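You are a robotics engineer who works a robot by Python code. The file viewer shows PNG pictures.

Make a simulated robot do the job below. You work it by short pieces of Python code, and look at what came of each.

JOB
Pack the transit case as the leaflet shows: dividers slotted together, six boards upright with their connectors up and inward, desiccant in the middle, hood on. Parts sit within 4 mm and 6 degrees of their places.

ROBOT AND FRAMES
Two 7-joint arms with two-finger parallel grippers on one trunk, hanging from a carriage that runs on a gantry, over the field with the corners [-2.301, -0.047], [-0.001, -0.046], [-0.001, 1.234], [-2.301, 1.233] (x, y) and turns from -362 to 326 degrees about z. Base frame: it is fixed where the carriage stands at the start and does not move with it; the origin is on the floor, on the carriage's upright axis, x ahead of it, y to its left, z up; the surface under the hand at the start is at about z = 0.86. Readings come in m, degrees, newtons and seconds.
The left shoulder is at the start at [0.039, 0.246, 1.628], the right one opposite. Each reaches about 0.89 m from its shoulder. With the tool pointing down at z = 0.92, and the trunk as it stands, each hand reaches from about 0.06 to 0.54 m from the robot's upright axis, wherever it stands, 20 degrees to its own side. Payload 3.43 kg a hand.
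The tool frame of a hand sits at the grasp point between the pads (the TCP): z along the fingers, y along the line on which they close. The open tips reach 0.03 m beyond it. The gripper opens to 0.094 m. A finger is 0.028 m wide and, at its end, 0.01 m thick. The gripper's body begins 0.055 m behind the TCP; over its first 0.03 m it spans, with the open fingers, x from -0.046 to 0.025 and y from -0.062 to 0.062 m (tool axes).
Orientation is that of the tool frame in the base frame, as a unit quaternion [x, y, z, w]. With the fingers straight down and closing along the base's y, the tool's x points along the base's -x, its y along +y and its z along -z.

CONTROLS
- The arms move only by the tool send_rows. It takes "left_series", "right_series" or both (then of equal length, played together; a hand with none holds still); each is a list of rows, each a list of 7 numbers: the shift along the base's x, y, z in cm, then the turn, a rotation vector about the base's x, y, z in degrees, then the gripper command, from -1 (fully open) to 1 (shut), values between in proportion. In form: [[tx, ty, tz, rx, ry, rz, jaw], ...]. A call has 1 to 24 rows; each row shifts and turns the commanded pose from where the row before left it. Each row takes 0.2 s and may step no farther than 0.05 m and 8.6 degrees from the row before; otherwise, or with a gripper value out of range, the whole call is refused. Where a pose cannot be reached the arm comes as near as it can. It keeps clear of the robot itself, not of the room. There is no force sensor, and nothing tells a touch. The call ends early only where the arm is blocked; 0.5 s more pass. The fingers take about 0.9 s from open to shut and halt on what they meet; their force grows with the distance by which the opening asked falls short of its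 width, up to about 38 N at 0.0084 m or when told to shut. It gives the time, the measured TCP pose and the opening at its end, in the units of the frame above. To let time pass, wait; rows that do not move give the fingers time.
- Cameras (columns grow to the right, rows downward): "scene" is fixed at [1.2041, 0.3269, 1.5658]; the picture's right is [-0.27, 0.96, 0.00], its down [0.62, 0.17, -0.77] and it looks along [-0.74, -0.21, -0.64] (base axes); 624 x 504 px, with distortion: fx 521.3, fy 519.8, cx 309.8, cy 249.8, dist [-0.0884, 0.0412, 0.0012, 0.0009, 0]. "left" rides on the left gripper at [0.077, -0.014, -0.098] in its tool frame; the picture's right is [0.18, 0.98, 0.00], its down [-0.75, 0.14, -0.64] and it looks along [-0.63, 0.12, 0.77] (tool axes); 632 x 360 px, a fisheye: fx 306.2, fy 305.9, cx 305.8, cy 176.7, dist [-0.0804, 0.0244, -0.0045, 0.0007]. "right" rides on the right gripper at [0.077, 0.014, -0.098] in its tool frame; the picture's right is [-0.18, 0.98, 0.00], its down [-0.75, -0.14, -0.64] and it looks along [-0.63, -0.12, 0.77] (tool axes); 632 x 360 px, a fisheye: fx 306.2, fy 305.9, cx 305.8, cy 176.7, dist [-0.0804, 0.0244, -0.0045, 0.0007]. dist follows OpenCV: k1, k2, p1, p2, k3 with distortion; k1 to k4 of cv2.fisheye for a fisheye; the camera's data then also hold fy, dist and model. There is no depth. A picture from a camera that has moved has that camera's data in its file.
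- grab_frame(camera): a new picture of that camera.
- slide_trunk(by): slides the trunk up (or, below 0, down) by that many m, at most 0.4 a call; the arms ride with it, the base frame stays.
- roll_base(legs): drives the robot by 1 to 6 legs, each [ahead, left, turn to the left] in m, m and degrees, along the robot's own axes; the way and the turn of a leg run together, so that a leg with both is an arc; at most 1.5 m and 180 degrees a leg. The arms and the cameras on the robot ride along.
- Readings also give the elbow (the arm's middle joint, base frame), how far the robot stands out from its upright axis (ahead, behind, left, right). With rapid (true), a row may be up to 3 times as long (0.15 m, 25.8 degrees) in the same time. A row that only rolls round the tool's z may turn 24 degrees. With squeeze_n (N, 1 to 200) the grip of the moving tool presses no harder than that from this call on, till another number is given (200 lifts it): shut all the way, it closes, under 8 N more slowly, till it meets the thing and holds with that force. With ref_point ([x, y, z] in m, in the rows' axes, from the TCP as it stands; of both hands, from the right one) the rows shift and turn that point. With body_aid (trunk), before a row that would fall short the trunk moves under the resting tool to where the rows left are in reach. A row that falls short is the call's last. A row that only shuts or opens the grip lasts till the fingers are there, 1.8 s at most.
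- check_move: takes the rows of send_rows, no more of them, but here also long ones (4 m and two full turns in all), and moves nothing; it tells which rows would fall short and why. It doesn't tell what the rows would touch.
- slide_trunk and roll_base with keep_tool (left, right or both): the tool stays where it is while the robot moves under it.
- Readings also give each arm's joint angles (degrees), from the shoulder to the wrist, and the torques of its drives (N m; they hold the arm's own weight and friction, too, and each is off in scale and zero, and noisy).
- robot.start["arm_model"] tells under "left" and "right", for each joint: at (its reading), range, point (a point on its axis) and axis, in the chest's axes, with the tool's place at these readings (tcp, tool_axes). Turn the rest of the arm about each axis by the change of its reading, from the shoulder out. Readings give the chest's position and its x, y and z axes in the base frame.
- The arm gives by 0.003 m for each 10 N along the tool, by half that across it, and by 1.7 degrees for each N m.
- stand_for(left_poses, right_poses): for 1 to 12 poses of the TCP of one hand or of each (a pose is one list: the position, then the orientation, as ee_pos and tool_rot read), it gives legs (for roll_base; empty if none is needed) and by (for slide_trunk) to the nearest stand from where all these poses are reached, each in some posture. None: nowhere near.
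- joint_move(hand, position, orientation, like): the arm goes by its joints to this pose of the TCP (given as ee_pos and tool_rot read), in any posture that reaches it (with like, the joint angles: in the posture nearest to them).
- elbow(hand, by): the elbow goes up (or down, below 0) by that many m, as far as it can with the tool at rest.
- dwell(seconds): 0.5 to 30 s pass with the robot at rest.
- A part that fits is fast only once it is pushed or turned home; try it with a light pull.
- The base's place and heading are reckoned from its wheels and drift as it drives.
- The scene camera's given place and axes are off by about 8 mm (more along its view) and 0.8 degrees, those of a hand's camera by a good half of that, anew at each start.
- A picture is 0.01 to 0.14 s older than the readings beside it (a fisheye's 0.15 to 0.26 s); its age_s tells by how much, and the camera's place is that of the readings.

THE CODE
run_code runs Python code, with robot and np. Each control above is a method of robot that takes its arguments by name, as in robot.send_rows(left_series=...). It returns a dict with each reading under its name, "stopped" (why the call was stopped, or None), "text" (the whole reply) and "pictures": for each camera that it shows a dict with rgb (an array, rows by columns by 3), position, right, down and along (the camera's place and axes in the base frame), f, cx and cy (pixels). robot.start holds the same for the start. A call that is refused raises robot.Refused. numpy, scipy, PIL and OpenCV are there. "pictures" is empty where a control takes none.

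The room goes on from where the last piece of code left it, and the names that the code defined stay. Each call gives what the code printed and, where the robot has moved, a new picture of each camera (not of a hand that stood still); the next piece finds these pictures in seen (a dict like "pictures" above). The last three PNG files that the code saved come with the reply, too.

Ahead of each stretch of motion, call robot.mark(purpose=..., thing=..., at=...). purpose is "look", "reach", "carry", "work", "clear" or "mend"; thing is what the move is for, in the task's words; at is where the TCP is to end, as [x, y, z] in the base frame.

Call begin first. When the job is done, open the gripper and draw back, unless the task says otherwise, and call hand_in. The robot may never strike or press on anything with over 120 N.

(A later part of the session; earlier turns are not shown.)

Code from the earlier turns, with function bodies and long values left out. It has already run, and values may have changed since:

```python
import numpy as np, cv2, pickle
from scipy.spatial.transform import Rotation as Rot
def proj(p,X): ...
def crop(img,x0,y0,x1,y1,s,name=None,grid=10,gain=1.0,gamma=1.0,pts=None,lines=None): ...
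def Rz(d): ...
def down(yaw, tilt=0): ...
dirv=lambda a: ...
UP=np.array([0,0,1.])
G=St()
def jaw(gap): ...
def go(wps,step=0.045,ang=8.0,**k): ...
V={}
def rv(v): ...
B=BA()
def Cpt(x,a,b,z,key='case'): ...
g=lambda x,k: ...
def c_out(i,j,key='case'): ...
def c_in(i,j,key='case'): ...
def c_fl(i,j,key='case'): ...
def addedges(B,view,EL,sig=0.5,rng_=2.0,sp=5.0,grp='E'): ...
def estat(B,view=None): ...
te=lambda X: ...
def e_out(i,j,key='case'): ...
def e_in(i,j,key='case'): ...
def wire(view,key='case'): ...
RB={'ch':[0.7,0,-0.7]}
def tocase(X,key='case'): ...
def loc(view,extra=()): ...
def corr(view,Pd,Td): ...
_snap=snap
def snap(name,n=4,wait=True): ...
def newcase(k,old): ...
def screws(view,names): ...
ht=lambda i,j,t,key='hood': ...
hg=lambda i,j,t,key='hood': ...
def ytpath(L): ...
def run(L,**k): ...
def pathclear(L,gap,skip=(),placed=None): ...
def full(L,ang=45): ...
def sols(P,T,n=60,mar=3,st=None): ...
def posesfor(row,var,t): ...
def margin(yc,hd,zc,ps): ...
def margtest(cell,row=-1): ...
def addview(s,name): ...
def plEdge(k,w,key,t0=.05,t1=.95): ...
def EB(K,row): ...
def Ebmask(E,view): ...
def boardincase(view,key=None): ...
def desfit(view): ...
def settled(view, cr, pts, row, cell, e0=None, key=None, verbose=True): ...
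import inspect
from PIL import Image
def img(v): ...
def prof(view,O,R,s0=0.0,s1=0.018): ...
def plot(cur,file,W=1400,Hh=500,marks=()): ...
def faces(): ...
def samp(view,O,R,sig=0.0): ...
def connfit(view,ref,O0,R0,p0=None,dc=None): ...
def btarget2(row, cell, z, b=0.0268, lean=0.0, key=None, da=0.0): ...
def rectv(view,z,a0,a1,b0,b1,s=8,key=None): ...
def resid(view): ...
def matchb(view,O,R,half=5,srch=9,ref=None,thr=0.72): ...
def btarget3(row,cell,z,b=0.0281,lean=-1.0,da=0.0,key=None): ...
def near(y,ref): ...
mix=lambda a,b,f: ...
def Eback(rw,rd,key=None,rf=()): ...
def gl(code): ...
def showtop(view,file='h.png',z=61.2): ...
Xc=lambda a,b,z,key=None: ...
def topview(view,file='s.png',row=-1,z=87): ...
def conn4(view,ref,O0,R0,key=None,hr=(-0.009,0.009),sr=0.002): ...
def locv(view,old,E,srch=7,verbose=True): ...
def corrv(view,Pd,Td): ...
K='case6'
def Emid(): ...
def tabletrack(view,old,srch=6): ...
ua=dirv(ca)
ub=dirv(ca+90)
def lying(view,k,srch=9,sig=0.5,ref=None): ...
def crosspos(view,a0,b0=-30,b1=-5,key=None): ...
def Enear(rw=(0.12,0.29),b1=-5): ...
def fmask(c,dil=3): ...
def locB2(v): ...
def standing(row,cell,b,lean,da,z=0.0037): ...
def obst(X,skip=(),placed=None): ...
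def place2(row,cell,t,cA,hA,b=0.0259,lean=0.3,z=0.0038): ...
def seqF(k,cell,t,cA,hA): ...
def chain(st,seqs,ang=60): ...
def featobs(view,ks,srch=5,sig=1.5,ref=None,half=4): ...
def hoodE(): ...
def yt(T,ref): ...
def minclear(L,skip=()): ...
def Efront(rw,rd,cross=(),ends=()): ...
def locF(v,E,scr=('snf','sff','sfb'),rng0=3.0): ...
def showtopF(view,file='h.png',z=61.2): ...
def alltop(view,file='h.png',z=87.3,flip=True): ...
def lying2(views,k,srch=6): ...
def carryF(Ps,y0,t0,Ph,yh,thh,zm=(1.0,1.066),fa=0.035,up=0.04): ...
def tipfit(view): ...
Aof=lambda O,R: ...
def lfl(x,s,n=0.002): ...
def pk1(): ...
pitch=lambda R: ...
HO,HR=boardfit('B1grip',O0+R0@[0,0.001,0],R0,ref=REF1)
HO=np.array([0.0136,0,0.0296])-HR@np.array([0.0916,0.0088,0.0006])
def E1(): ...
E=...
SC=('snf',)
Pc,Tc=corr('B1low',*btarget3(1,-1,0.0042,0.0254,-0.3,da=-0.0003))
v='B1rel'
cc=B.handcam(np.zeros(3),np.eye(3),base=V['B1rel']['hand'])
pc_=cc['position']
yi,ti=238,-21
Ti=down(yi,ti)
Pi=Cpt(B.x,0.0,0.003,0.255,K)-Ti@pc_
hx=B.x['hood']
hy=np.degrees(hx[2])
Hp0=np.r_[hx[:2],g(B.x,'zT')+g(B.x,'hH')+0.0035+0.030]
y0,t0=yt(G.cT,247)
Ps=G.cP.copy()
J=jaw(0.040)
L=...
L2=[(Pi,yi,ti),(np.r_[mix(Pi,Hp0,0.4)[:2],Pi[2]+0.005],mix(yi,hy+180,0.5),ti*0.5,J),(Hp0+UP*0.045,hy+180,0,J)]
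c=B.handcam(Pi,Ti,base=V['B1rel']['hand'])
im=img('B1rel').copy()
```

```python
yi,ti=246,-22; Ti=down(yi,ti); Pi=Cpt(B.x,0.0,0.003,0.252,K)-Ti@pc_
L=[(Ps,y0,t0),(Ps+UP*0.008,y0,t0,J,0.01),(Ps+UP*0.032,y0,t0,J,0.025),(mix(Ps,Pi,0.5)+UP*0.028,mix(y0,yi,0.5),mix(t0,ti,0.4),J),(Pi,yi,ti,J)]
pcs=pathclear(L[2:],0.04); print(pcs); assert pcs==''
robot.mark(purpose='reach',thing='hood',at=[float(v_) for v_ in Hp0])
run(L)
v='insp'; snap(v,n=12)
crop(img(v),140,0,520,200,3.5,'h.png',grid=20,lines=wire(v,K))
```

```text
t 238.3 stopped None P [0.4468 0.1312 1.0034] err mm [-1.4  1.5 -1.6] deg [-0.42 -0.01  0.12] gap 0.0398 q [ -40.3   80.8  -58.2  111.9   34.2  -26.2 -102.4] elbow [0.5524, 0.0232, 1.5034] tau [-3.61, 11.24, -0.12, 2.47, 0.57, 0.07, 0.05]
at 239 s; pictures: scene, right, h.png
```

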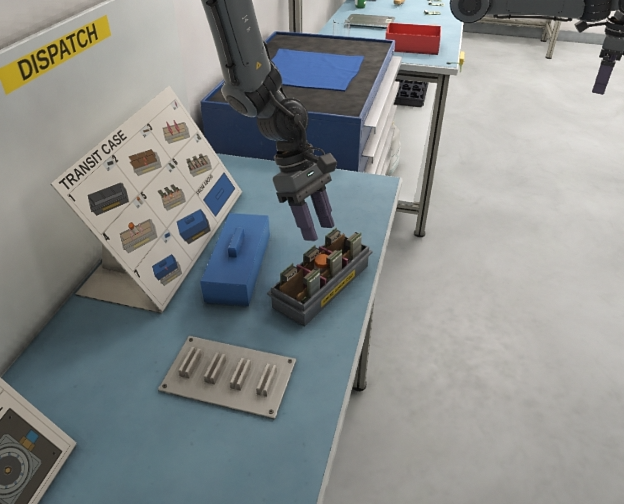

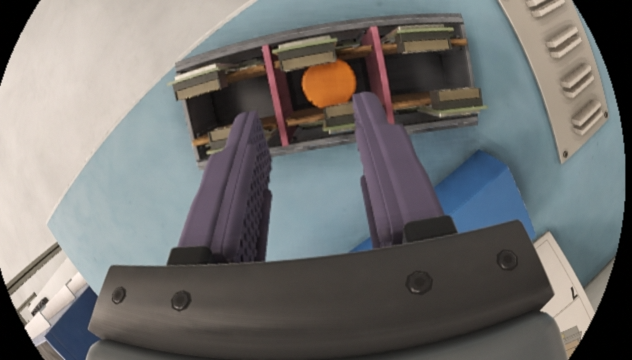

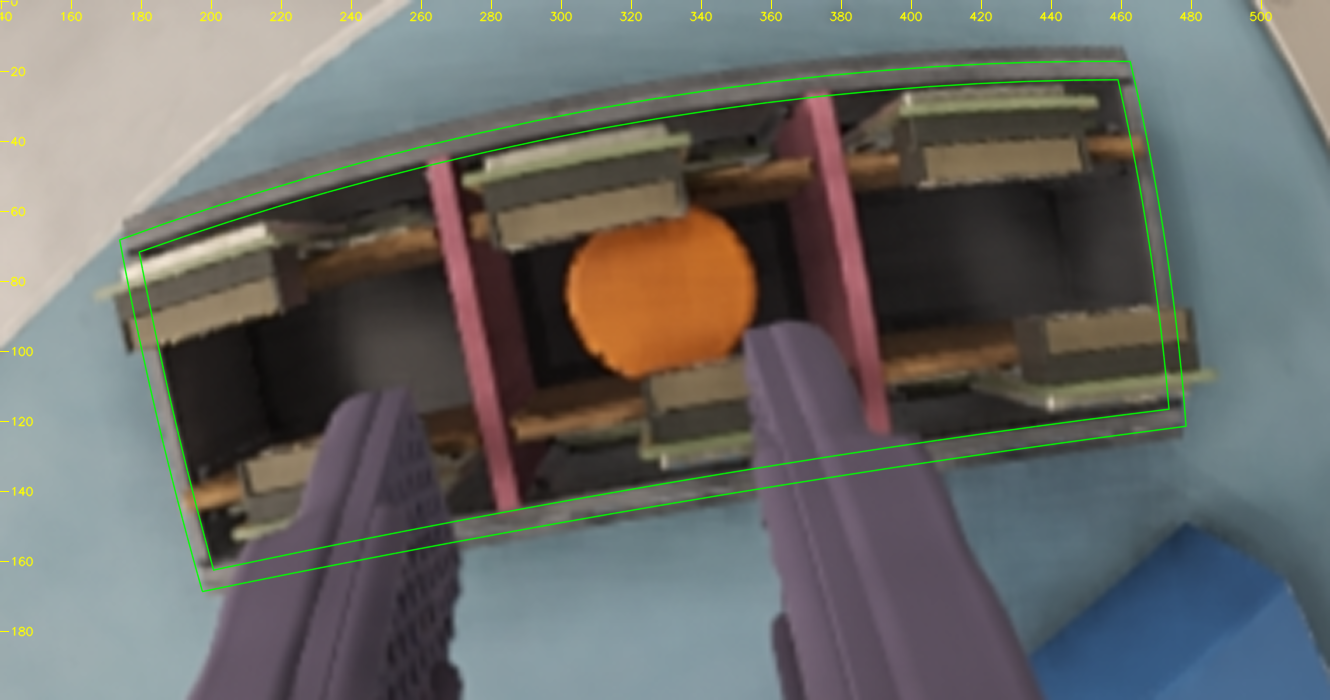

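```python
newcase('case7',K); K='case7'
def Eall():
    return [('fi',c_in(-1,1,K),c_in(1,1,K),{'t0':0.05,'t1':0.72}),('bi0',c_in(-1,-1,K),c_in(1,-1,K),{'t0':0.36,'t1':0.56}),('bi1',c_in(-1,-1,K),c_in(1,-1,K),{'t0':0.75,'t1':0.97}),
            ('end1',e_out(1,1,K),e_out(1,-1,K),{**RB,'t0':0.05,'t1':0.6}),('end-1',e_out(-1,1,K),e_out(-1,-1,K),{**RB,'t0':0.35,'t1':0.9}),
            ('ffl',c_fl(-1,1,K),c_fl(1,1,K),RB),('bfl',c_fl(-1,-1,K),c_fl(1,-1,K),{**RB,'t0':0.28,'t1':0.97})]
E=Eall(); B.obs[:]=[o for o in B.obs if o[0]!=v]; screws(v,['snb','sfb'])
Et=[('te1',te(0.12),te(0.38),RB)]
addedges(B,v,E+Et,0.5,3); loc(v,[K]); addedges(B,v,E+Et); loc(v,[K]); B.show(['d_'+v,K,'case6']); estat(B,v)
ims=[]
for z in (87.6,50.0):
    im=rectv(v,z,-110,110,-42,42,6)
    for row in (-1,1):
        for b in (28.4,24.4): im[int((row*b+42)*6),::4]=(255,0,255)
        for c_ in (-1,0,1):
            for s_ in ((25.95,-9.05) if z>60 else (-25.95,)): im[int((row*26+42-9)*6):int((row*26+42+9)*6):3,int((110-(c_*68.5-row*s_))*6)]=(255,0,255)
    ims.append(im[::-1,::-1])
im=rectv(v,70,-110,110,-25,25,6); cv2.circle(im,(660,150),int(15.4*6),(0,255,0),1); ims.append(im[::-1,::-1])
Image.fromarray((255*(np.vstack(ims)/255.)**0.7).astype(np.uint8)).save('h.png')
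```

```text
snb [565.1 154.5] [ 0.1 -0.6]
sfb [605.6 114.9] [-0.1 -0.7]
d_insp [-0.5 -0.6  1.1 -0.4  1.7  1.1] +- [0.8 0.5 0.2 2.3 2.  1.2]
case7 [ 469.3  150.9 -400.5] +- [0.7 0.3 1.7]
case6 [ 469.8  151.2 -396. ] +- 
insp E:fi 39 mean -0.15 sd 1.29
insp E:bi0 9 mean 0.41 sd 0.07
insp E:bi1 11 mean 0.28 sd 0.05
insp E:end1 12 mean 0.31 sd 0.21
insp E:end-1 12 mean -0.31 sd 0.21
insp E:ffl 54 mean -0.35 sd 0.18
insp E:bfl 28 mean -0.12 sd 0.12
insp E:te1 34 mean -0.03 sd 0.11
at 239 s; pictures: h.png
```

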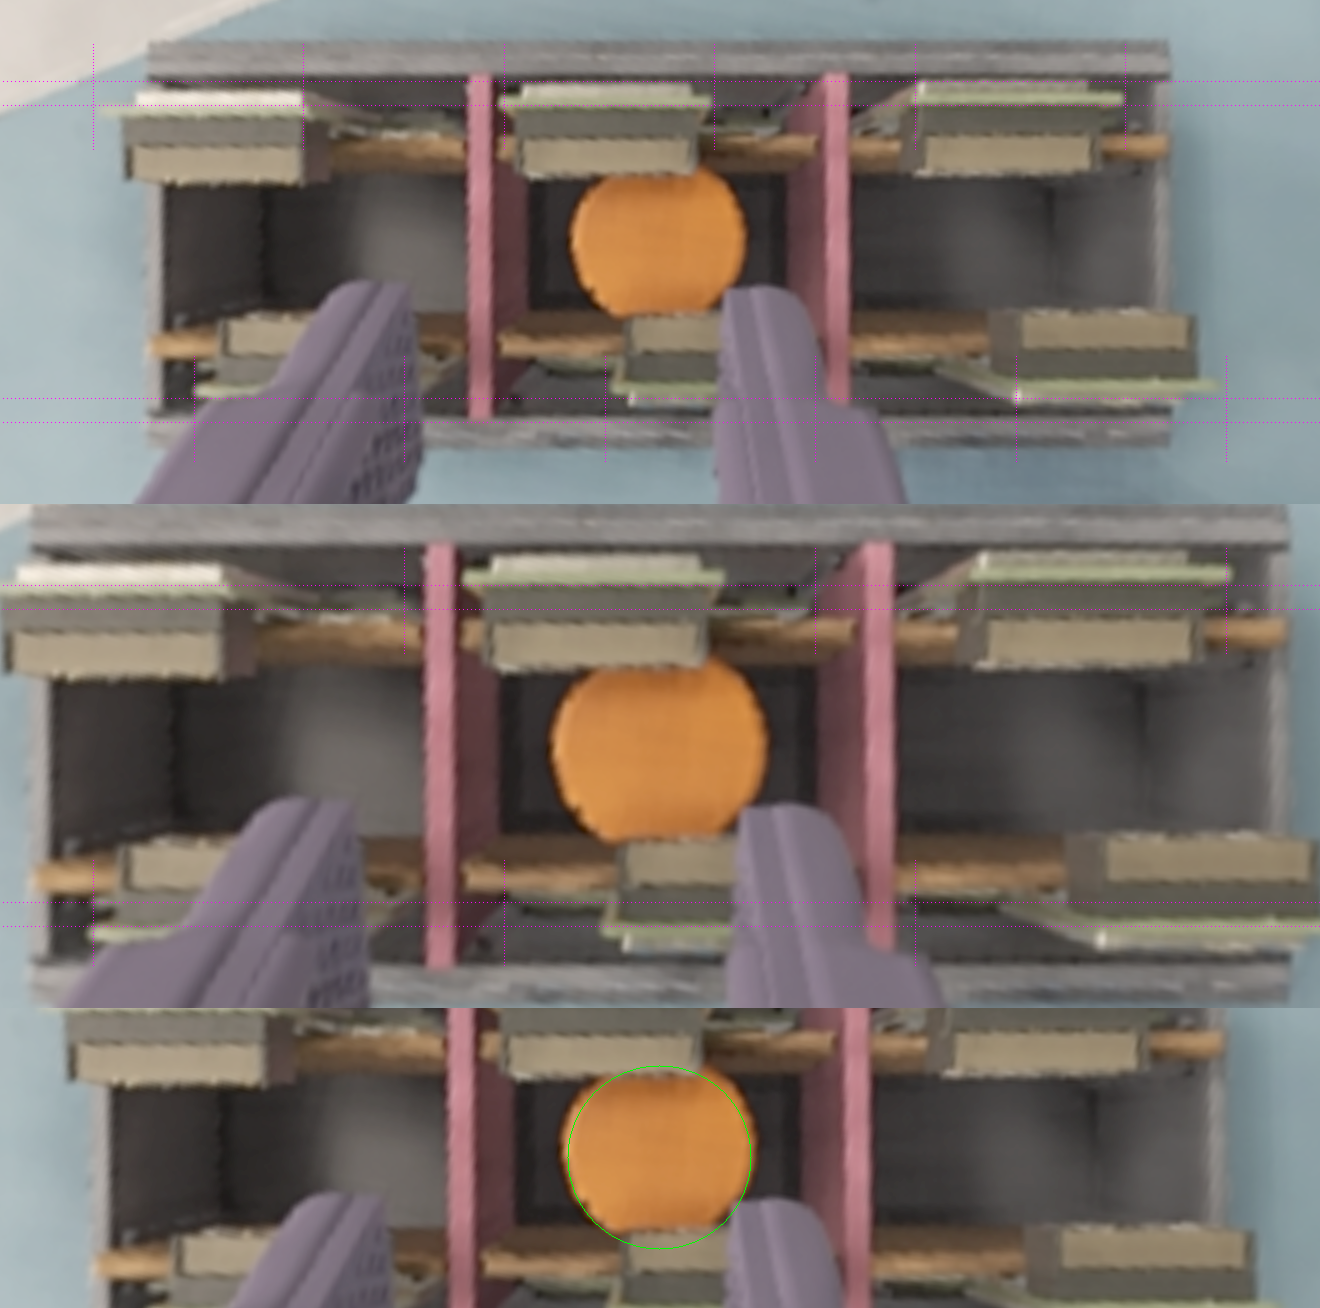

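```python
def band(view,z,a0,a1,b0,b1,key):
    im=rectv(view,z,a0,a1,b0,b1,10,key).astype(float).mean(1); gr=im[:,1]-0.5*(im[:,0]+im[:,2]); gr=im[:,1]-im[:,2]+2*(im[:,1]-im[:,0]); return b0+np.arange(len(gr))/10,gr
rows_=[]
for v_,key in (('B5low','case6'),('B5rel','case6'),('B3low','case6'),('B3rel','case6'),('B1low','case6'),('B1rel','case6'),('insp','case7')):
    t_=rectv(v_,87.6,-110,110,-38,-14,6,key); s_=rectv(v_,50,-110,110,-38,-14,6,key)
    for im in (t_,s_):
        for b in (-24.4,-34.5): im[int((b+38)*6),::5]=(255,0,255)
    rows_.append(np.vstack([t_[::-1,::-1][20:110],s_[::-1,::-1][30:144]]))
Image.fromarray((255*(np.clip(np.vstack(rows_)/220.,0,1))**0.6).astype(np.uint8)).save('h.png')
```

```text
at 239 s; pictures: h.png
```

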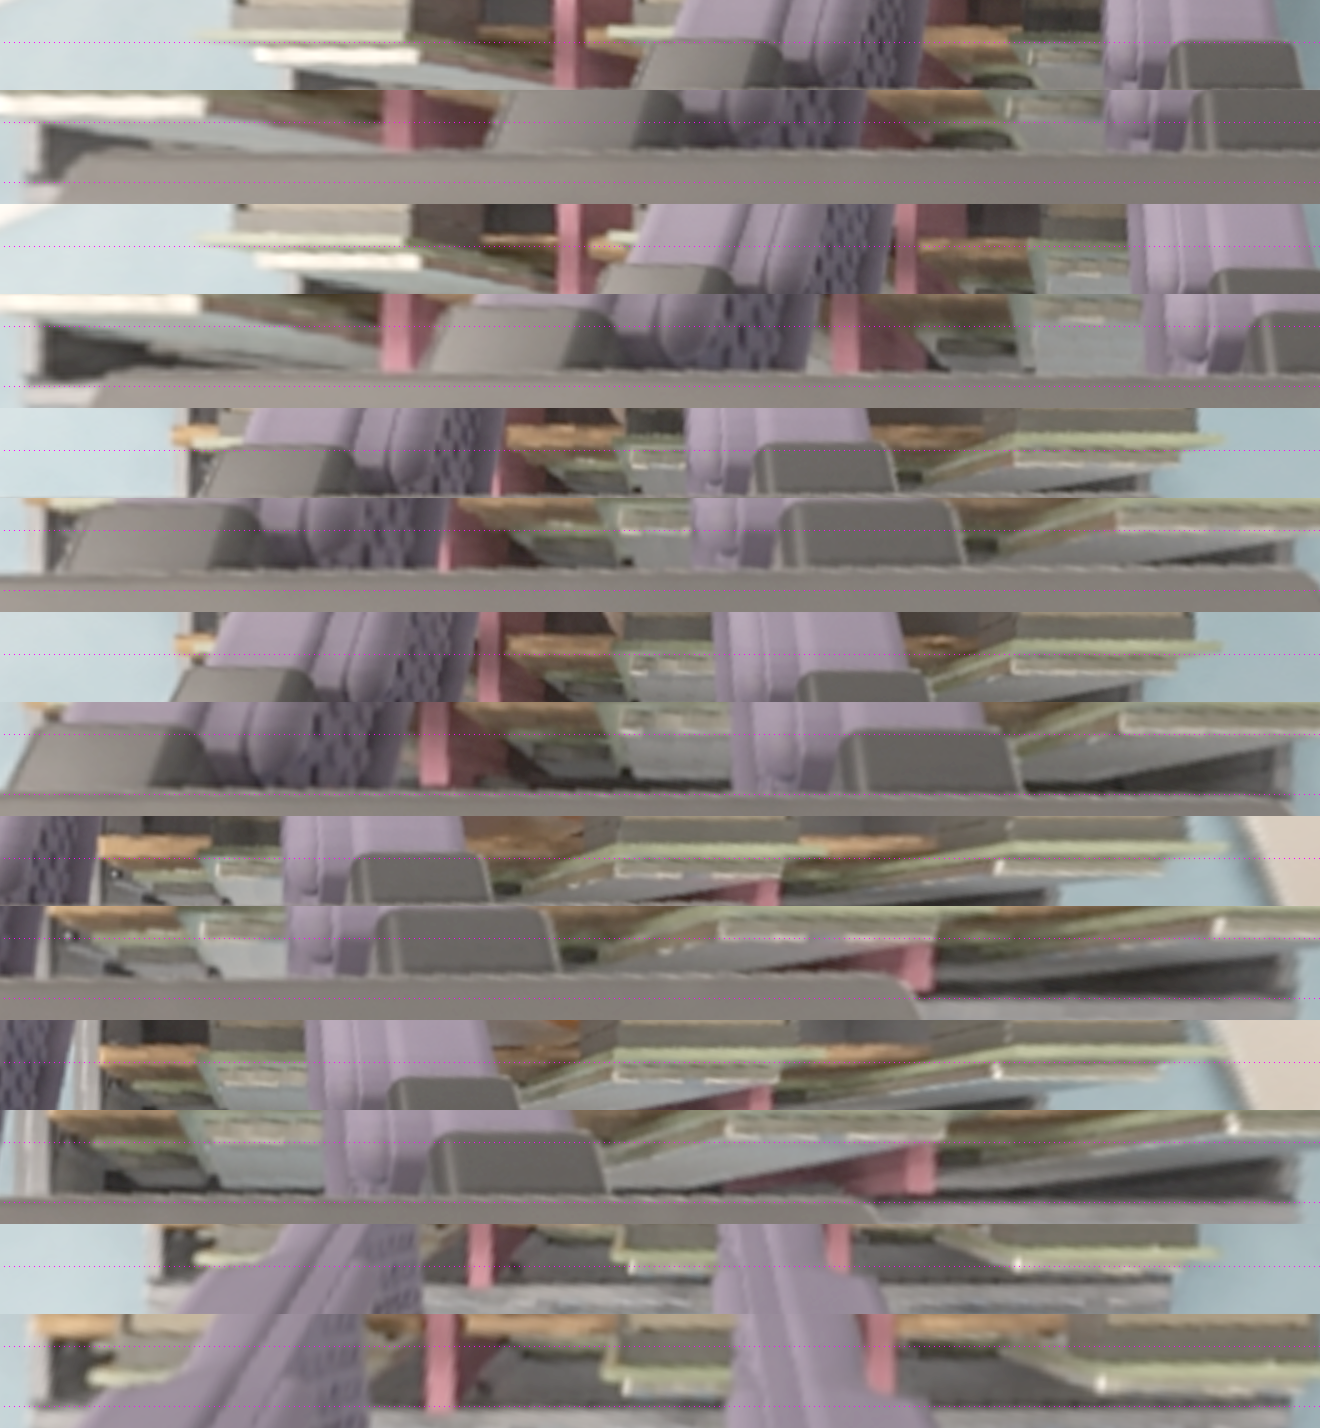

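```python
ca=np.degrees(B.x[K][2]); ua=dirv(ca); ub=dirv(ca+90)
y0,t0=yt(G.cT,247); Ps=G.cP.copy(); J=jaw(0.036)
L=[(Ps,y0,t0),(np.r_[mix(Ps,Hp0,0.45)[:2],Ps[2]+0.008],mix(y0,hy+180,0.5),t0*0.5,J),(Hp0+UP*0.055,hy+180,0,J),(Hp0+UP*0.04,hy+180,0,J)]
pcs=pathclear(L,0.04); print(pcs,len(ytpath(L))); assert 'p' not in pcs.replace('tip','')
run(L)
v='Hpre'; snap(v,n=12)
def hoodwire(view,key='hood'):
    c=B.cam(view); ln=[]
    for f_,ts in ((ht,(0,1)),(hg,(1,))):
        for t_ in ts:
            P_4=[f_(i,j,t_,key)(B.x) if f_ is ht else Cpt(B.x,i*g(B.x,'gL'),j*g(B.x,'gW'),g(B.x,'gH'),key) for i,j in ((-1,-1),(1,-1),(1,1),(-1,1),(-1,-1))]
            for p_,q_ in zip(P_4[:-1],P_4[1:]):
                X=np.linspace(p_,q_,40); X=X[(X-c['position'])@c['along']>0.02]
                if len(X)>1: ln.append(proj(c,X))
    return ln
crop(img(v),0,0,632,360,2,'h.png',grid=50,lines=hoodwire(v)+wire(v,K))
```

```text
9
t 241.0 stopped None P [ 0.4534 -0.0239  0.9854] err mm [-3.7  2.5 -2.5] deg [-0.11 -0.01 -0.2 ] gap 0.0359 q [-46.1  83.2 -60.6 103.   17.6 -17.2 -31.8] elbow [0.5538, 0.0258, 1.5153] tau [-6.38, 11.71, -2.0, 1.29, -0.22, -0.1, -0.04]
at 241 s; pictures: scene, right, h.png
```

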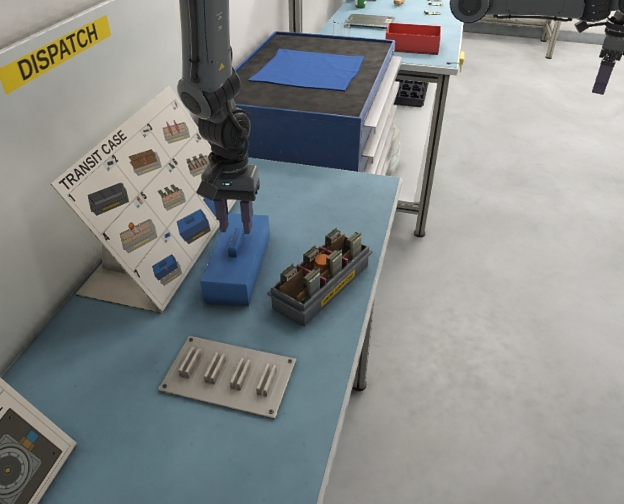

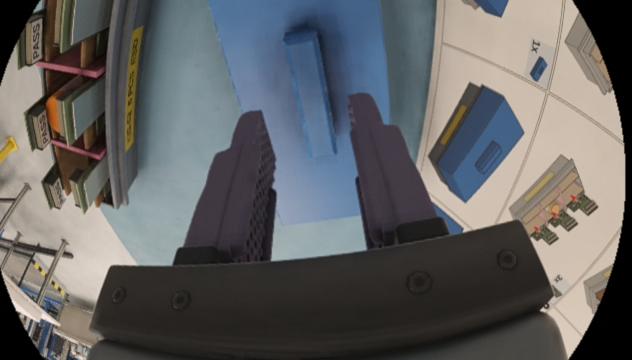

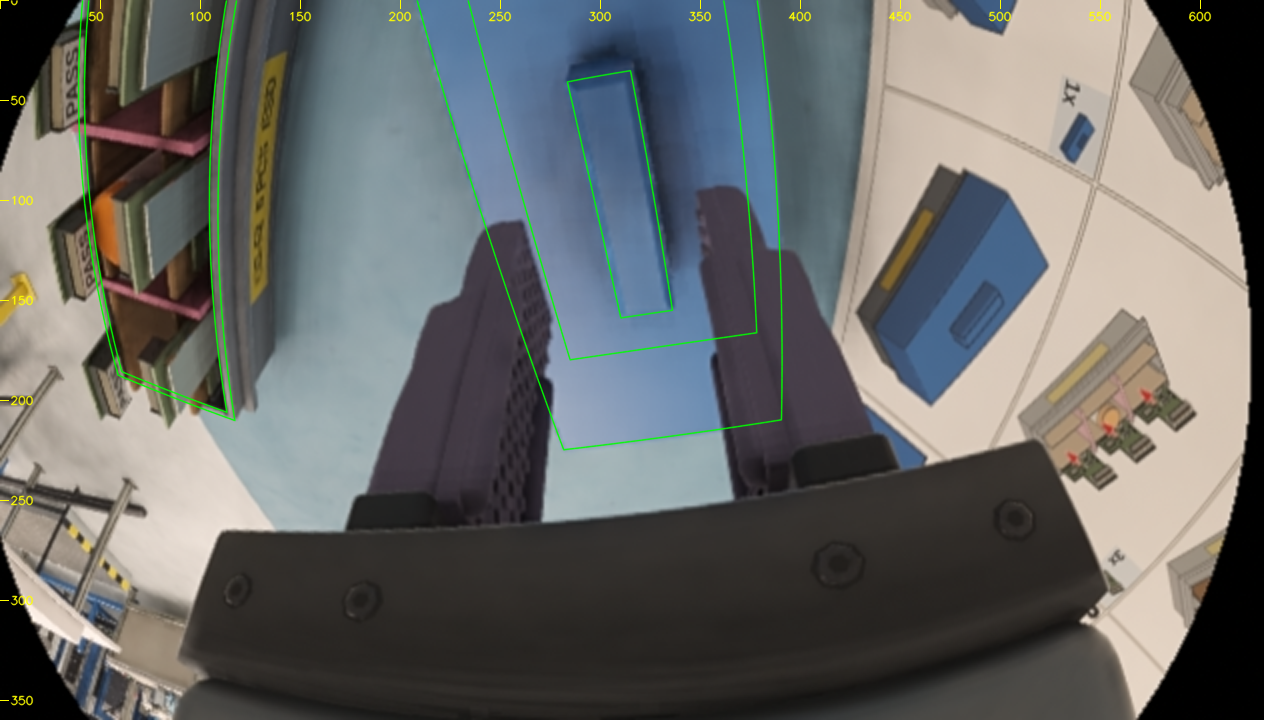

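```python
print([(o[0],o[1],o[-1]) for o in B.obs if 'hood' in str(o[-1]).lower() or str(o[-1]).startswith('E:h')][:20])
BG={'ch':[0.0,-0.7,0.7]}
def Ehood(key='hood',rL=(0.4,0.78),rR=(0.45,0.78),far=True):
    E=[('hL',ht(-1,1,1,key),ht(1,1,1,key),{**BG,'t0':rL[0],'t1':rL[1]}),('hR',ht(-1,-1,1,key),ht(1,-1,1,key),{**BG,'t0':rR[0],'t1':rR[1]})]
    if far: E.append(('hF',ht(-1,1,1,key),ht(-1,-1,1,key),{**BG,'t0':0.05,'t1':0.65}))
    return E
Ec=[('bflt',c_fl(-1,-1,K),c_fl(1,-1,K),{'t0':0.05,'t1':0.8})]
addedges(B,v,Ehood(),0.5,3); loc(v); addedges(B,v,Ehood()); loc(v); B.show(['d_'+v]); estat(B,v)
def hoodrel(view,key='hood'):
    Pt,Tt=B.tool(view); O=Cpt(B.x,0,0,0,key); R=Rz(np.degrees(B.x[key][2])); print('TCP in hood',np.round(R.T@(Pt-O)*1000,1),'tool axes dev deg',np.round(np.degrees(Rot.from_matrix(R.T@Tt@down(180,0).T).as_rotvec()),2)); return Tt.T@(O-Pt),Tt.T@R
hoodrel(v)
def recth(view,z,key='hood',s=5,a=120,b=55): return rectv(view,z,-a,a,-b,b,s,key)
ims=[]
for v_ in ('Hpre','B6hov','B2hov'):
    im=recth(v_,g(B.x,'hH')*1000); hL_,hW_=g(B.x,'hL')*1000,g(B.x,'hW')*1000
    for b in (-hW_,hW_): im[int(round((b+55)*5)),::4]=(255,255,0)
    for a in (-hL_,hL_): im[::4,int(round((120-a)*5))]=(255,255,0)
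    ims.append(im)
Image.fromarray(np.vstack(ims)).save('h.png')
```

```text
[]
d_Hpre [-0.2 -0.  -1.3 -0.2  0.2 -0.2] +- [0.6 0.2 0.3 2.6 2.4 3.4]
Hpre E:hL 22 mean -0.06 sd 0.10
Hpre E:hR 19 mean 0.06 sd 0.10
Hpre E:hF 12 mean -0.00 sd 0.09
TCP in hood [ -2.9   2.3 124.1] tool axes dev deg [-0.08 -0.04 -0.04]
at 241 s; pictures: h.png
```

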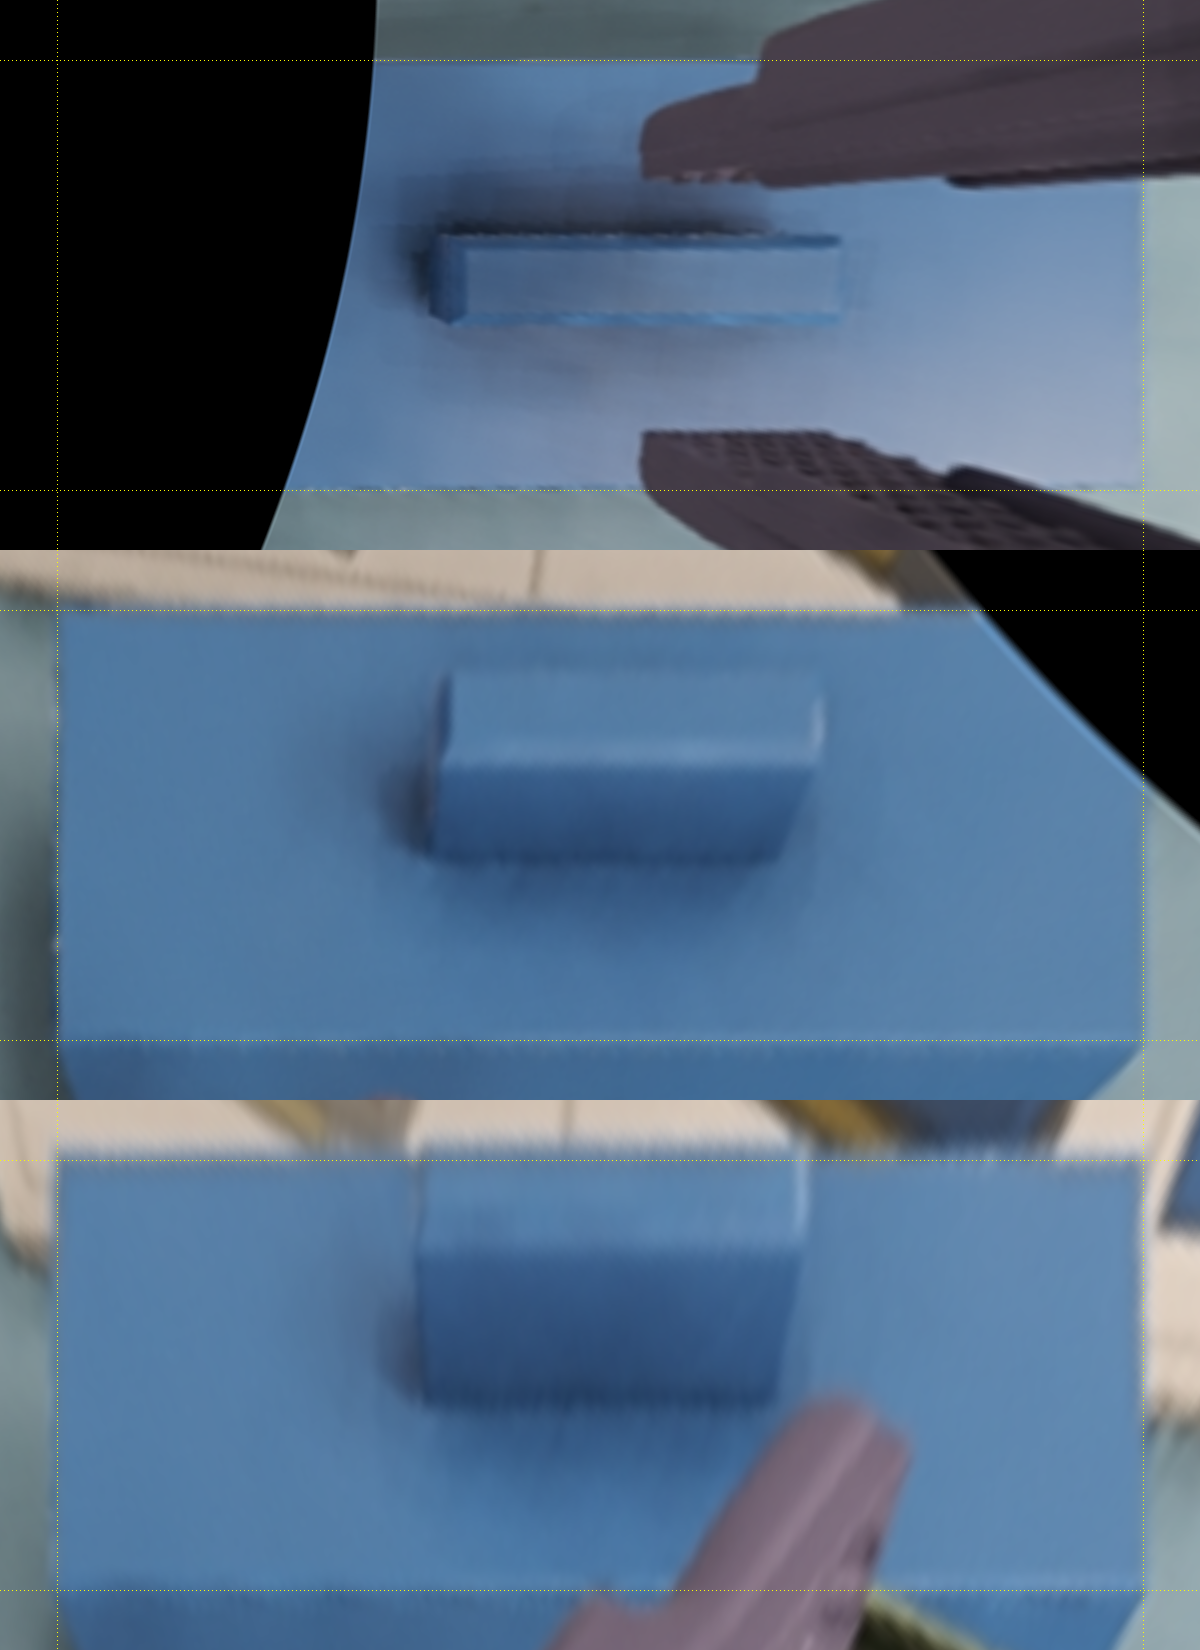

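```python
Pk=Cpt(B.x,0,0,g(B.x,'hH')+0.0035+0.030,'hood'); Tk=down(hy+180,0); Pc,Tc=corr('Hpre',Pk,Tk); Pc[2]-=0.0008; print(np.round((Pc-G.cP)*1000,1))
Pc[:2]=mix(Pc[:2],Pk[:2],0.25)
go([(Pc+UP*0.02,Tc,J,0.03),(Pc+UP*0.006,Tc,J,0.03),(Pc,Tc,J)])
v='Hat'; snap(v,n=12); E=Ehood(rL=(0.62,0.8),rR=(0.62,0.8),far=False); addedges(B,v,E,0.5,3); loc(v); addedges(B,v,E); loc(v); B.show(['d_'+v]); estat(B,v); hoodrel(v)
crop(img(v),0,0,632,360,2,'h.png',grid=50,lines=hoodwire(v)+wire(v,K))
```

```text
[  3.2  -1.9 -36.8]
t 242.3 stopped None P [ 0.4572 -0.0256  0.9495] err mm [-2.3  2.2 -1.6] deg [-0.07 -0.17 -0.12] gap 0.0359 q [-43.   76.9 -59.3  95.7  13.4 -15.2 -33.4] elbow [0.5416, 0.0058, 1.4855] tau [-7.77, 12.37, -1.16, 0.92, -0.22, -0.03, -0.02]
d_Hat [-0.   0.2  0.   0.  -0.1  0.6] +- [1.5 0.5 1.  2.6 2.6 4.4]
Hat E:hL 17 mean 0.00 sd 0.16
TCP in hood [ 0.4  0.1 90.2] tool axes dev deg [-0.08 -0.06 -0.05]
at 243 s; pictures: scene, right, h.png
```

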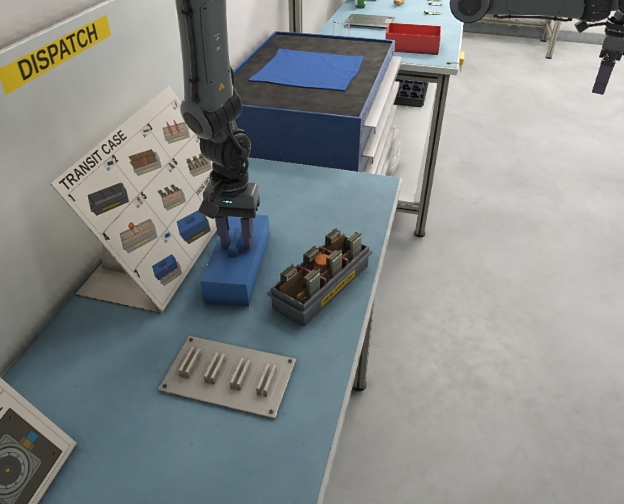

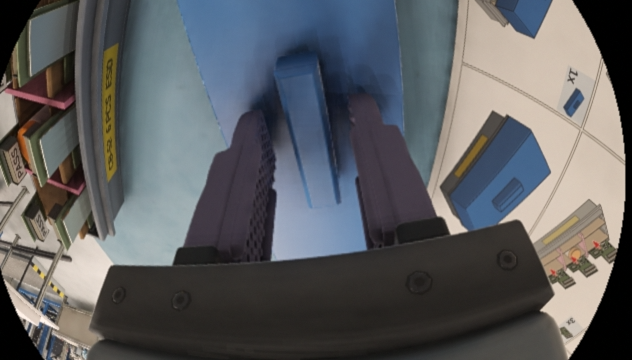

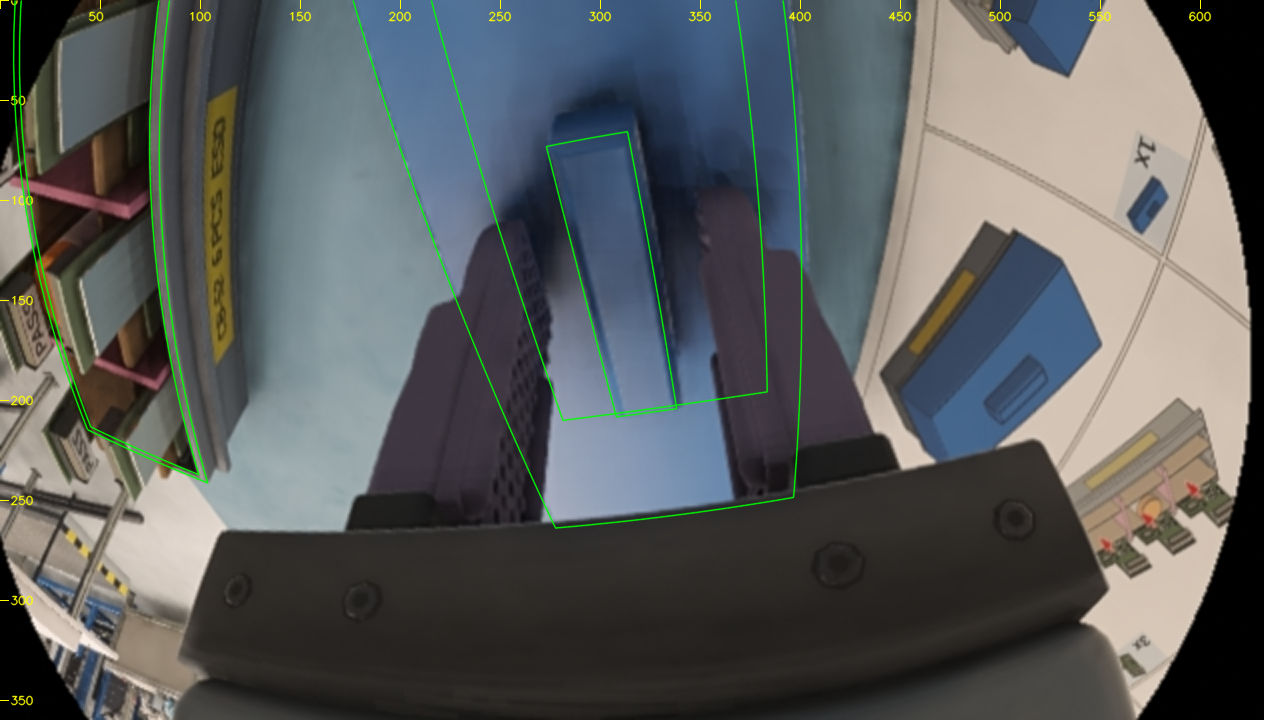

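```python
go([(G.cP,G.cT,1.0)],squeeze_n=32)
v='Hgrip'; snap(v,n=16,wait=False); print(G.gap)
ims=[]
for v_ in ('Hat','Hgrip'):
    B.obs[:]=[o for o in B.obs if o[0]!=v_]; B.x['d_'+v_][:]=0
    im=rectv(v_,g(B.x,'hH')*1000,-40,80,-55,55,6,'hood'); hW_=g(B.x,'hW')*1000
    for b in (-hW_,hW_,-7.3,7.3): im[int(round((b+55)*6)),::6]=(255,255,0)
    im[::6,int(round((80-34.4)*6))]=(255,255,0); ims.append(im)
Image.fromarray(np.hstack(ims)).save('h.png')
sv='scene_Hgrip'
def hoodwireS(view,fn):
    c=B.cam(view); ln=[]
    for t_ in (0,1):
        P_4=[fn(i,j,t_) for i,j in ((-1,-1),(1,-1),(1,1),(-1,1),(-1,-1))]
        ln+=[proj(c,np.linspace(p_,q_,10)) for p_,q_ in zip(P_4[:-1],P_4[1:])]
    return ln+[proj(c,np.linspace(fn(i,j,0),fn(i,j,1),5)) for i,j in ((1,-1),(1,1),(-1,1))]
crop(V[v]['scene']['rgb'],190,200,390,335,7,'s.png',lines=hoodwireS(sv,lambda i,j,t_:ht(i,j,t_)(B.x))+wire(sv,K))
```

```text
t 244.6 stopped None P [ 0.457  -0.0259  0.95  ] err mm [-2.5  1.9 -1.1] deg [-0.18 -0.18 -0.01] gap 0.0156 q [-43.1  76.9 -59.3  95.8  13.4 -15.3 -33.4] elbow [0.5416, 0.0058, 1.4855] tau [-6.21, 11.63, -1.72, 0.89, -0.55, 0.18, 0.12]
0.0156
Traceback (most recent call last):
  File "code197", line 5, in <module>
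    B.obs[:]=[o for o in B.obs if o[0]!=v_]; B.x['d_'+v_][:]=0
                                             ~~~^^^^^^^^^
KeyError: 'd_Hgrip'
at 245 s; pictures: scene, right
```

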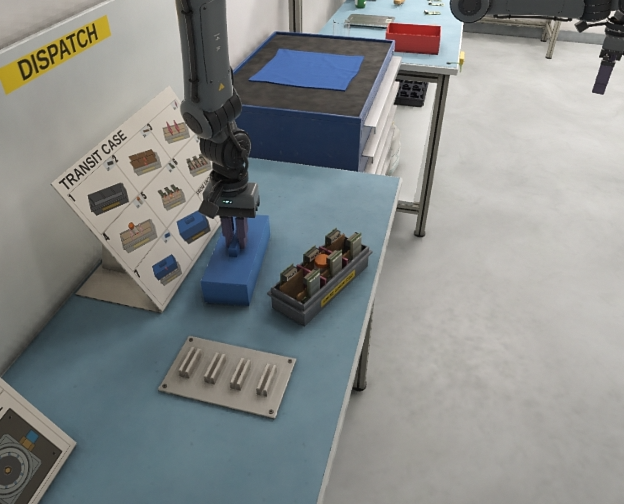

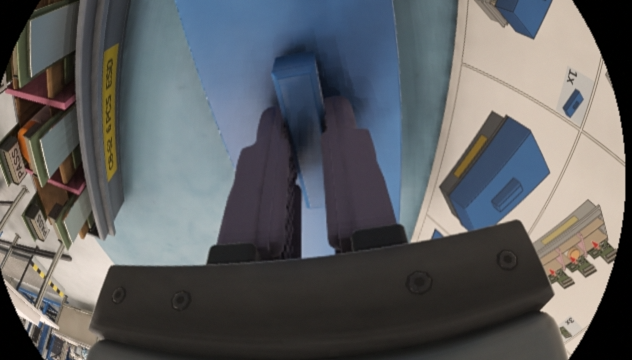

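```python
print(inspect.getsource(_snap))
ims=[]
for v_ in ('Hat','Hgrip'):
    B.cam(v_); B.tool(v_); B.obs[:]=[o for o in B.obs if o[0]!=v_]
    if 'd_'+v_ in B.x: B.x['d_'+v_][:]=0
    im=rectv(v_,g(B.x,'hH')*1000,-40,80,-55,55,6,'hood'); hW_=g(B.x,'hW')*1000
    for b in (-hW_,hW_,-8.1,8.1): im[int(round((b+55)*6)),::6]=(255,255,0)
    im[::6,int(round((80-34.4)*6))]=(255,255,0); ims.append(im)
Image.fromarray(np.hstack(ims)).save('h.png')
sv='scene_Hgrip'
def hoodwireS(view,fn):
    c=B.cam(view); ln=[]
    for t_ in (0,1):
        P_4=[fn(i,j,t_) for i,j in ((-1,-1),(1,-1),(1,1),(-1,1),(-1,-1))]
        ln+=[proj(c,np.linspace(p_,q_,10)) for p_,q_ in zip(P_4[:-1],P_4[1:])]
    return ln+[proj(c,np.linspace(fn(i,j,0),fn(i,j,1),5)) for i,j in ((1,-1),(1,1),(-1,1))]
crop(V[v]['scene']['rgb'],190,200,390,335,7,'s.png',lines=hoodwireS(sv,lambda i,j,t_:ht(i,j,t_)(B.x))+wire(sv,K)); print('d_Hgrip' in B.x)
```

```text
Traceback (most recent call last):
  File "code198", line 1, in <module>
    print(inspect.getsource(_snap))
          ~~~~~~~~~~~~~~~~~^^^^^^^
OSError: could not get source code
at 245 s; pictures: none, as the robot has not moved
```

```python
ims=[]
for v_ in ('Hat','Hgrip'):
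    B.cam(v_); B.tool(v_); B.obs[:]=[o for o in B.obs if o[0]!=v_]
    if 'd_'+v_ in B.x: B.x['d_'+v_][:]=0
    im=rectv(v_,g(B.x,'hH')*1000,-40,80,-55,55,6,'hood'); hW_=g(B.x,'hW')*1000
    for b in (-hW_,hW_,-8.1,8.1): im[int(round((b+55)*6)),::6]=(255,255,0)
    im[::6,int(round((80-34.4)*6))]=(255,255,0); ims.append(im)
Image.fromarray(np.hstack(ims)).save('h.png')
sv='scene_Hgrip'
def hoodwireS(view,fn):
    c=B.cam(view); ln=[]
    for t_ in (0,1):
        P_4=[fn(i,j,t_) for i,j in ((-1,-1),(1,-1),(1,1),(-1,1),(-1,-1))]
        ln+=[proj(c,np.linspace(p_,q_,10)) for p_,q_ in zip(P_4[:-1],P_4[1:])]
    return ln+[proj(c,np.linspace(fn(i,j,0),fn(i,j,1),5)) for i,j in ((1,-1),(1,1),(-1,1))]
crop(V[v]['scene']['rgb'],190,200,390,335,7,'s.png',lines=hoodwireS(sv,lambda i,j,t_:ht(i,j,t_)(B.x))+wire(sv,K)); print('d_Hgrip' in B.x)
```

```text
True
at 245 s; pictures: h.png, s.png
```

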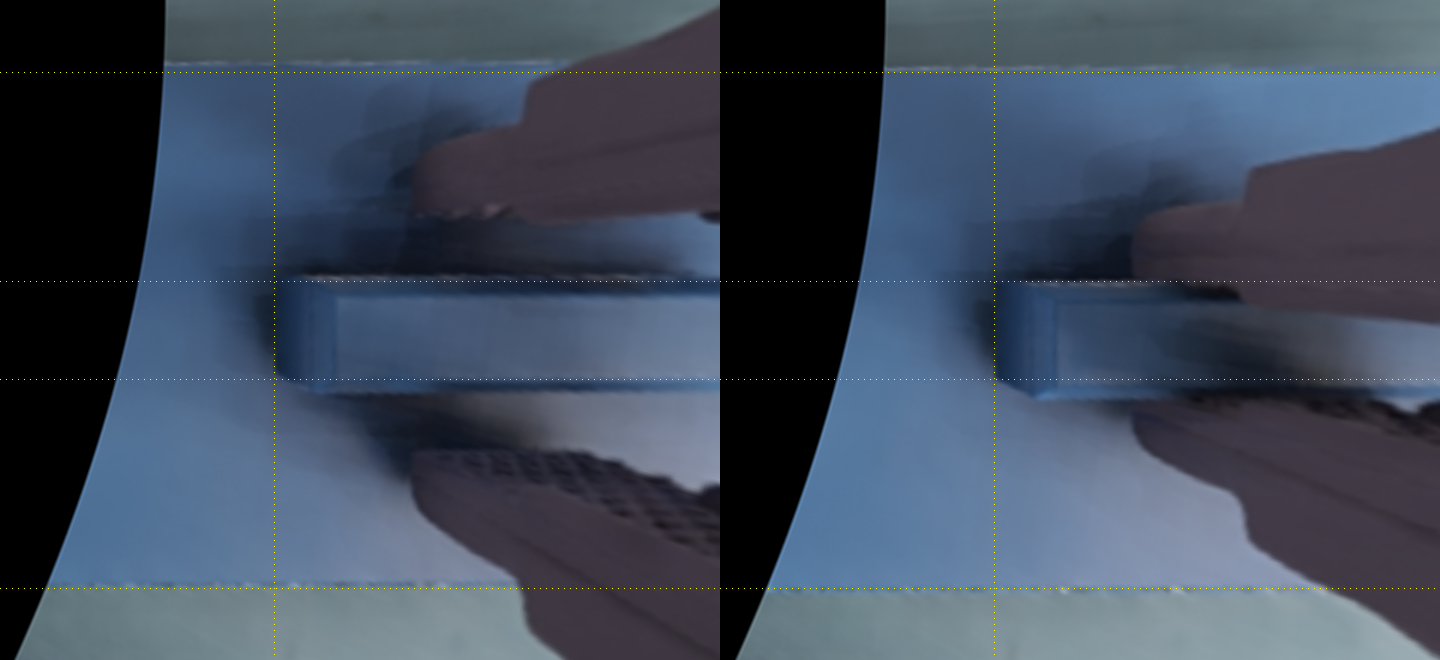

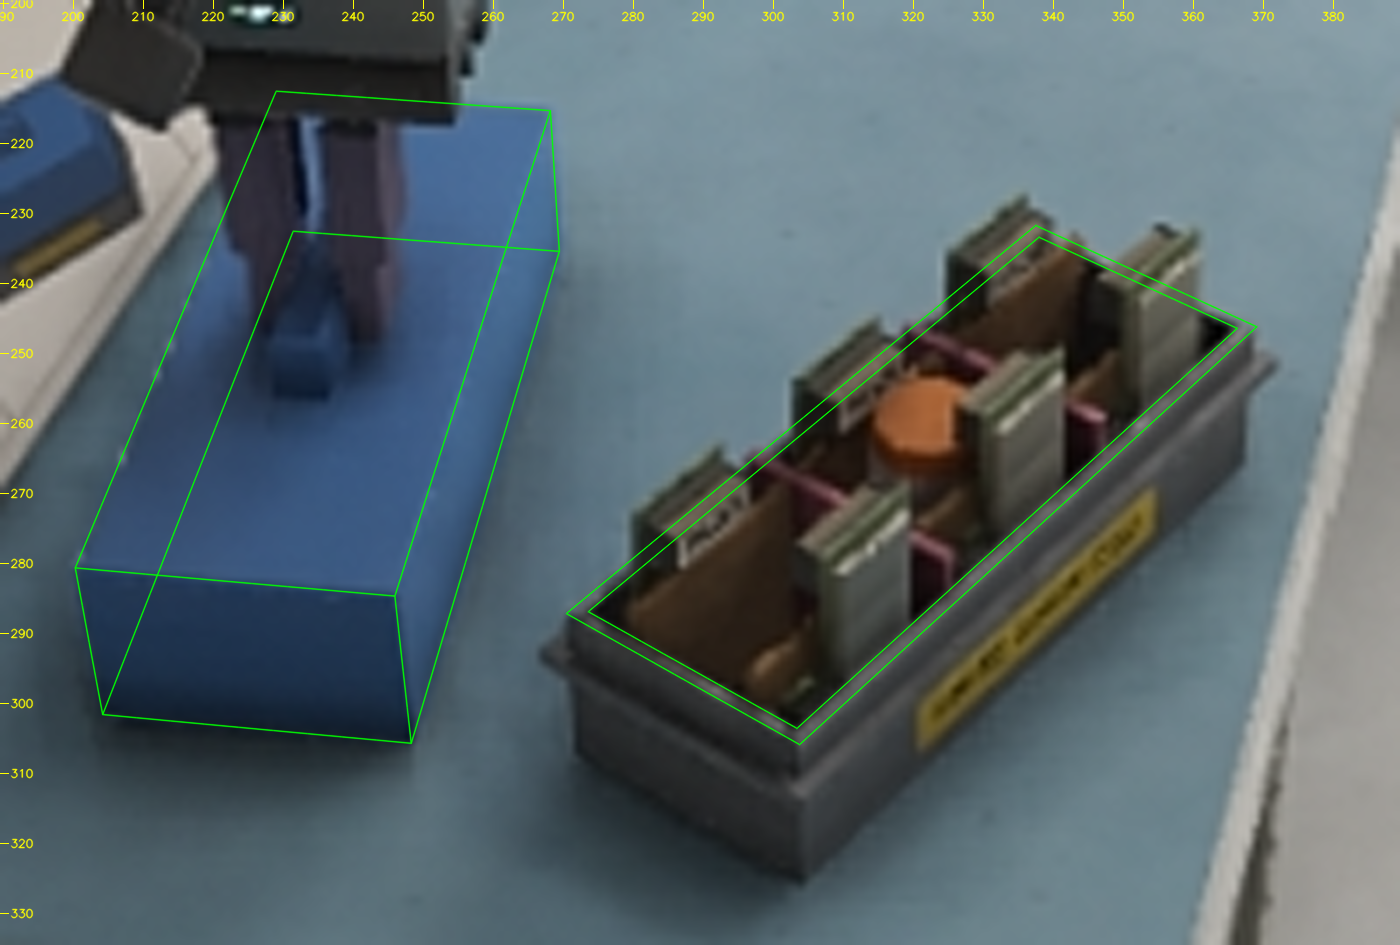

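```python
def Hq(key,i,j,t_): return lambda x:x[key][:3]+rv([x[key][3],x[key][4],0])@Rz(np.degrees(x[key][5]))@np.array([i*g(x,'hL'),j*g(x,'hW'),t_*g(x,'hH')])
LU={'ch':'lum'}
def EhS(key,bottom=True,tb=(0.6,0.97),tn=(0.03,0.25),ch=LU):
    q=lambda *a:Hq(key,*a)
    E=[('tback',q(-1,-1,1),q(1,-1,1),{**ch,'t0':tb[0],'t1':tb[1]}),('tnear',q(-1,1,1),q(-1,-1,1),{**ch,'t0':tn[0],'t1':tn[1]}),('tfar',q(1,1,1),q(1,-1,1),ch),('tfront',q(-1,1,1),q(1,1,1),ch),
       ('vnf',q(-1,1,0),q(-1,1,1),{**ch,'t0':.12,'t1':.88}),('vff',q(1,1,0),q(1,1,1),{**ch,'t0':.12,'t1':.88}),('vfb',q(1,-1,0),q(1,-1,1),{**ch,'t0':.12,'t1':.88})]
    if bottom: E+=[('bfront',q(-1,1,0),q(1,1,0),ch),('bfar',q(1,1,0),q(1,-1,0),ch)]
    return E
def sfit(sv,E,keys,rng0=2.0,sp=2.0):
    for r_ in (rng0,1.5):
        addedges(B,sv,E,0.4,r_,sp); B.solve(keys,[o for o in B.obs if o[0]==sv],verbose=False)
    estat(B,sv); B.show(keys)
sv='scene_Hgrip'; B.add('hs0',np.r_[B.x['hood'][:2],g(B.x,'zT'),0,0,B.x['hood'][2]],(0.003,0.003,0.0002,0.001,0.001,0.02))
sfit(sv,EhS('hs0'),['hs0']); print('hand fit',B.x['hood']*1000)
newcase('caseS',K); KS='caseS'; V['Hg2']=V['Hgrip']; 
try: addview('Hg2')
except Exception as e: print('addview',e)
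def EcS(k):
    P_3=lambda a,b,z:(lambda x:Cpt(x,a(x),b(x),z(x),k))
    L_=lambda s,e=0:(lambda x:s*(g(x,'cL')+e*g(x,'fl'))); W_=lambda s,e=0:(lambda x:s*(g(x,'cW')+e*g(x,'fl'))); Z=lambda z:(lambda x:z)
    return [('rimb',c_out(-1,-1,k),c_out(1,-1,k),{'t0':0.88,'t1':0.98}),('rimn',e_out(-1,1,k),e_out(-1,-1,k),{'t0':0.02,'t1':0.2}),
      ('rimfi',c_in(-1,1,k),c_in(1,1,k),{'t0':0.03,'t1':0.97}),('rimei',e_in(1,1,k),e_in(1,-1,k),{'t0':0.3,'t1':0.95}),
      ('vnf',P_3(L_(-1),W_(1),Z(0.003)),P_3(L_(-1),W_(1),Z(0.028)),{}),('vfb',P_3(L_(1),W_(-1),Z(0.003)),P_3(L_(1),W_(-1),Z(0.028)),{}),('vff',P_3(L_(1),W_(1),Z(0.003)),P_3(L_(1),W_(1),Z(0.028)),{}),
      ('bf',P_3(L_(-1),W_(1),Z(0)),P_3(L_(1),W_(1),Z(0)),{}),('bfar',P_3(L_(1),W_(1),Z(0)),P_3(L_(1),W_(-1),Z(0)),{})]
sfit('scene_Hg2',EcS(KS),[KS]); print('hand fit',B.x[K]*1000)
```

```text
scene_Hgrip E:tback 11 mean -0.07 sd 0.28
scene_Hgrip E:tnear 5 mean 0.49 sd 0.12
scene_Hgrip E:tfar 21 mean 0.47 sd 0.16
scene_Hgrip E:tfront 11 mean 0.73 sd 0.58
scene_Hgrip E:vnf 8 mean 0.07 sd 0.13
scene_Hgrip E:vff 9 mean 0.38 sd 0.14
scene_Hgrip E:vfb 9 mean -0.26 sd 0.13
scene_Hgrip E:bfront 19 mean -0.38 sd 0.46
scene_Hgrip E:bfar 12 mean -1.05 sd 0.40
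hs0 [457.9 -25.6 859.9   0.7   0.3 132.8] +- [0.4 0.2 0.2 1.  1.  1.9]
hand fit [457.1098 -26.4358 135.504 ]
addview addview() missing 1 required positional argument: 'name'
scene_Hg2 E:rimb 5 mean -0.58 sd 0.35
scene_Hg2 E:rimn 4 mean -0.38 sd 0.23
scene_Hg2 E:rimfi 40 mean 0.38 sd 0.16
scene_Hg2 E:rimei 12 mean 0.63 sd 0.09
scene_Hg2 E:vnf 5 mean 0.14 sd 0.18
scene_Hg2 E:vfb 5 mean 0.03 sd 0.13
scene_Hg2 E:vff 5 mean 0.09 sd 0.30
scene_Hg2 E:bf 19 mean 0.10 sd 0.16
scene_Hg2 E:bfar 17 mean -0.66 sd 0.30
caseS [ 471.6  151.1 -396. ] +- [0.2 0.2 2.1]
hand fit [ 469.3045  150.9107 -400.533 ]
at 245 s; pictures: none, as the robot has not moved
```

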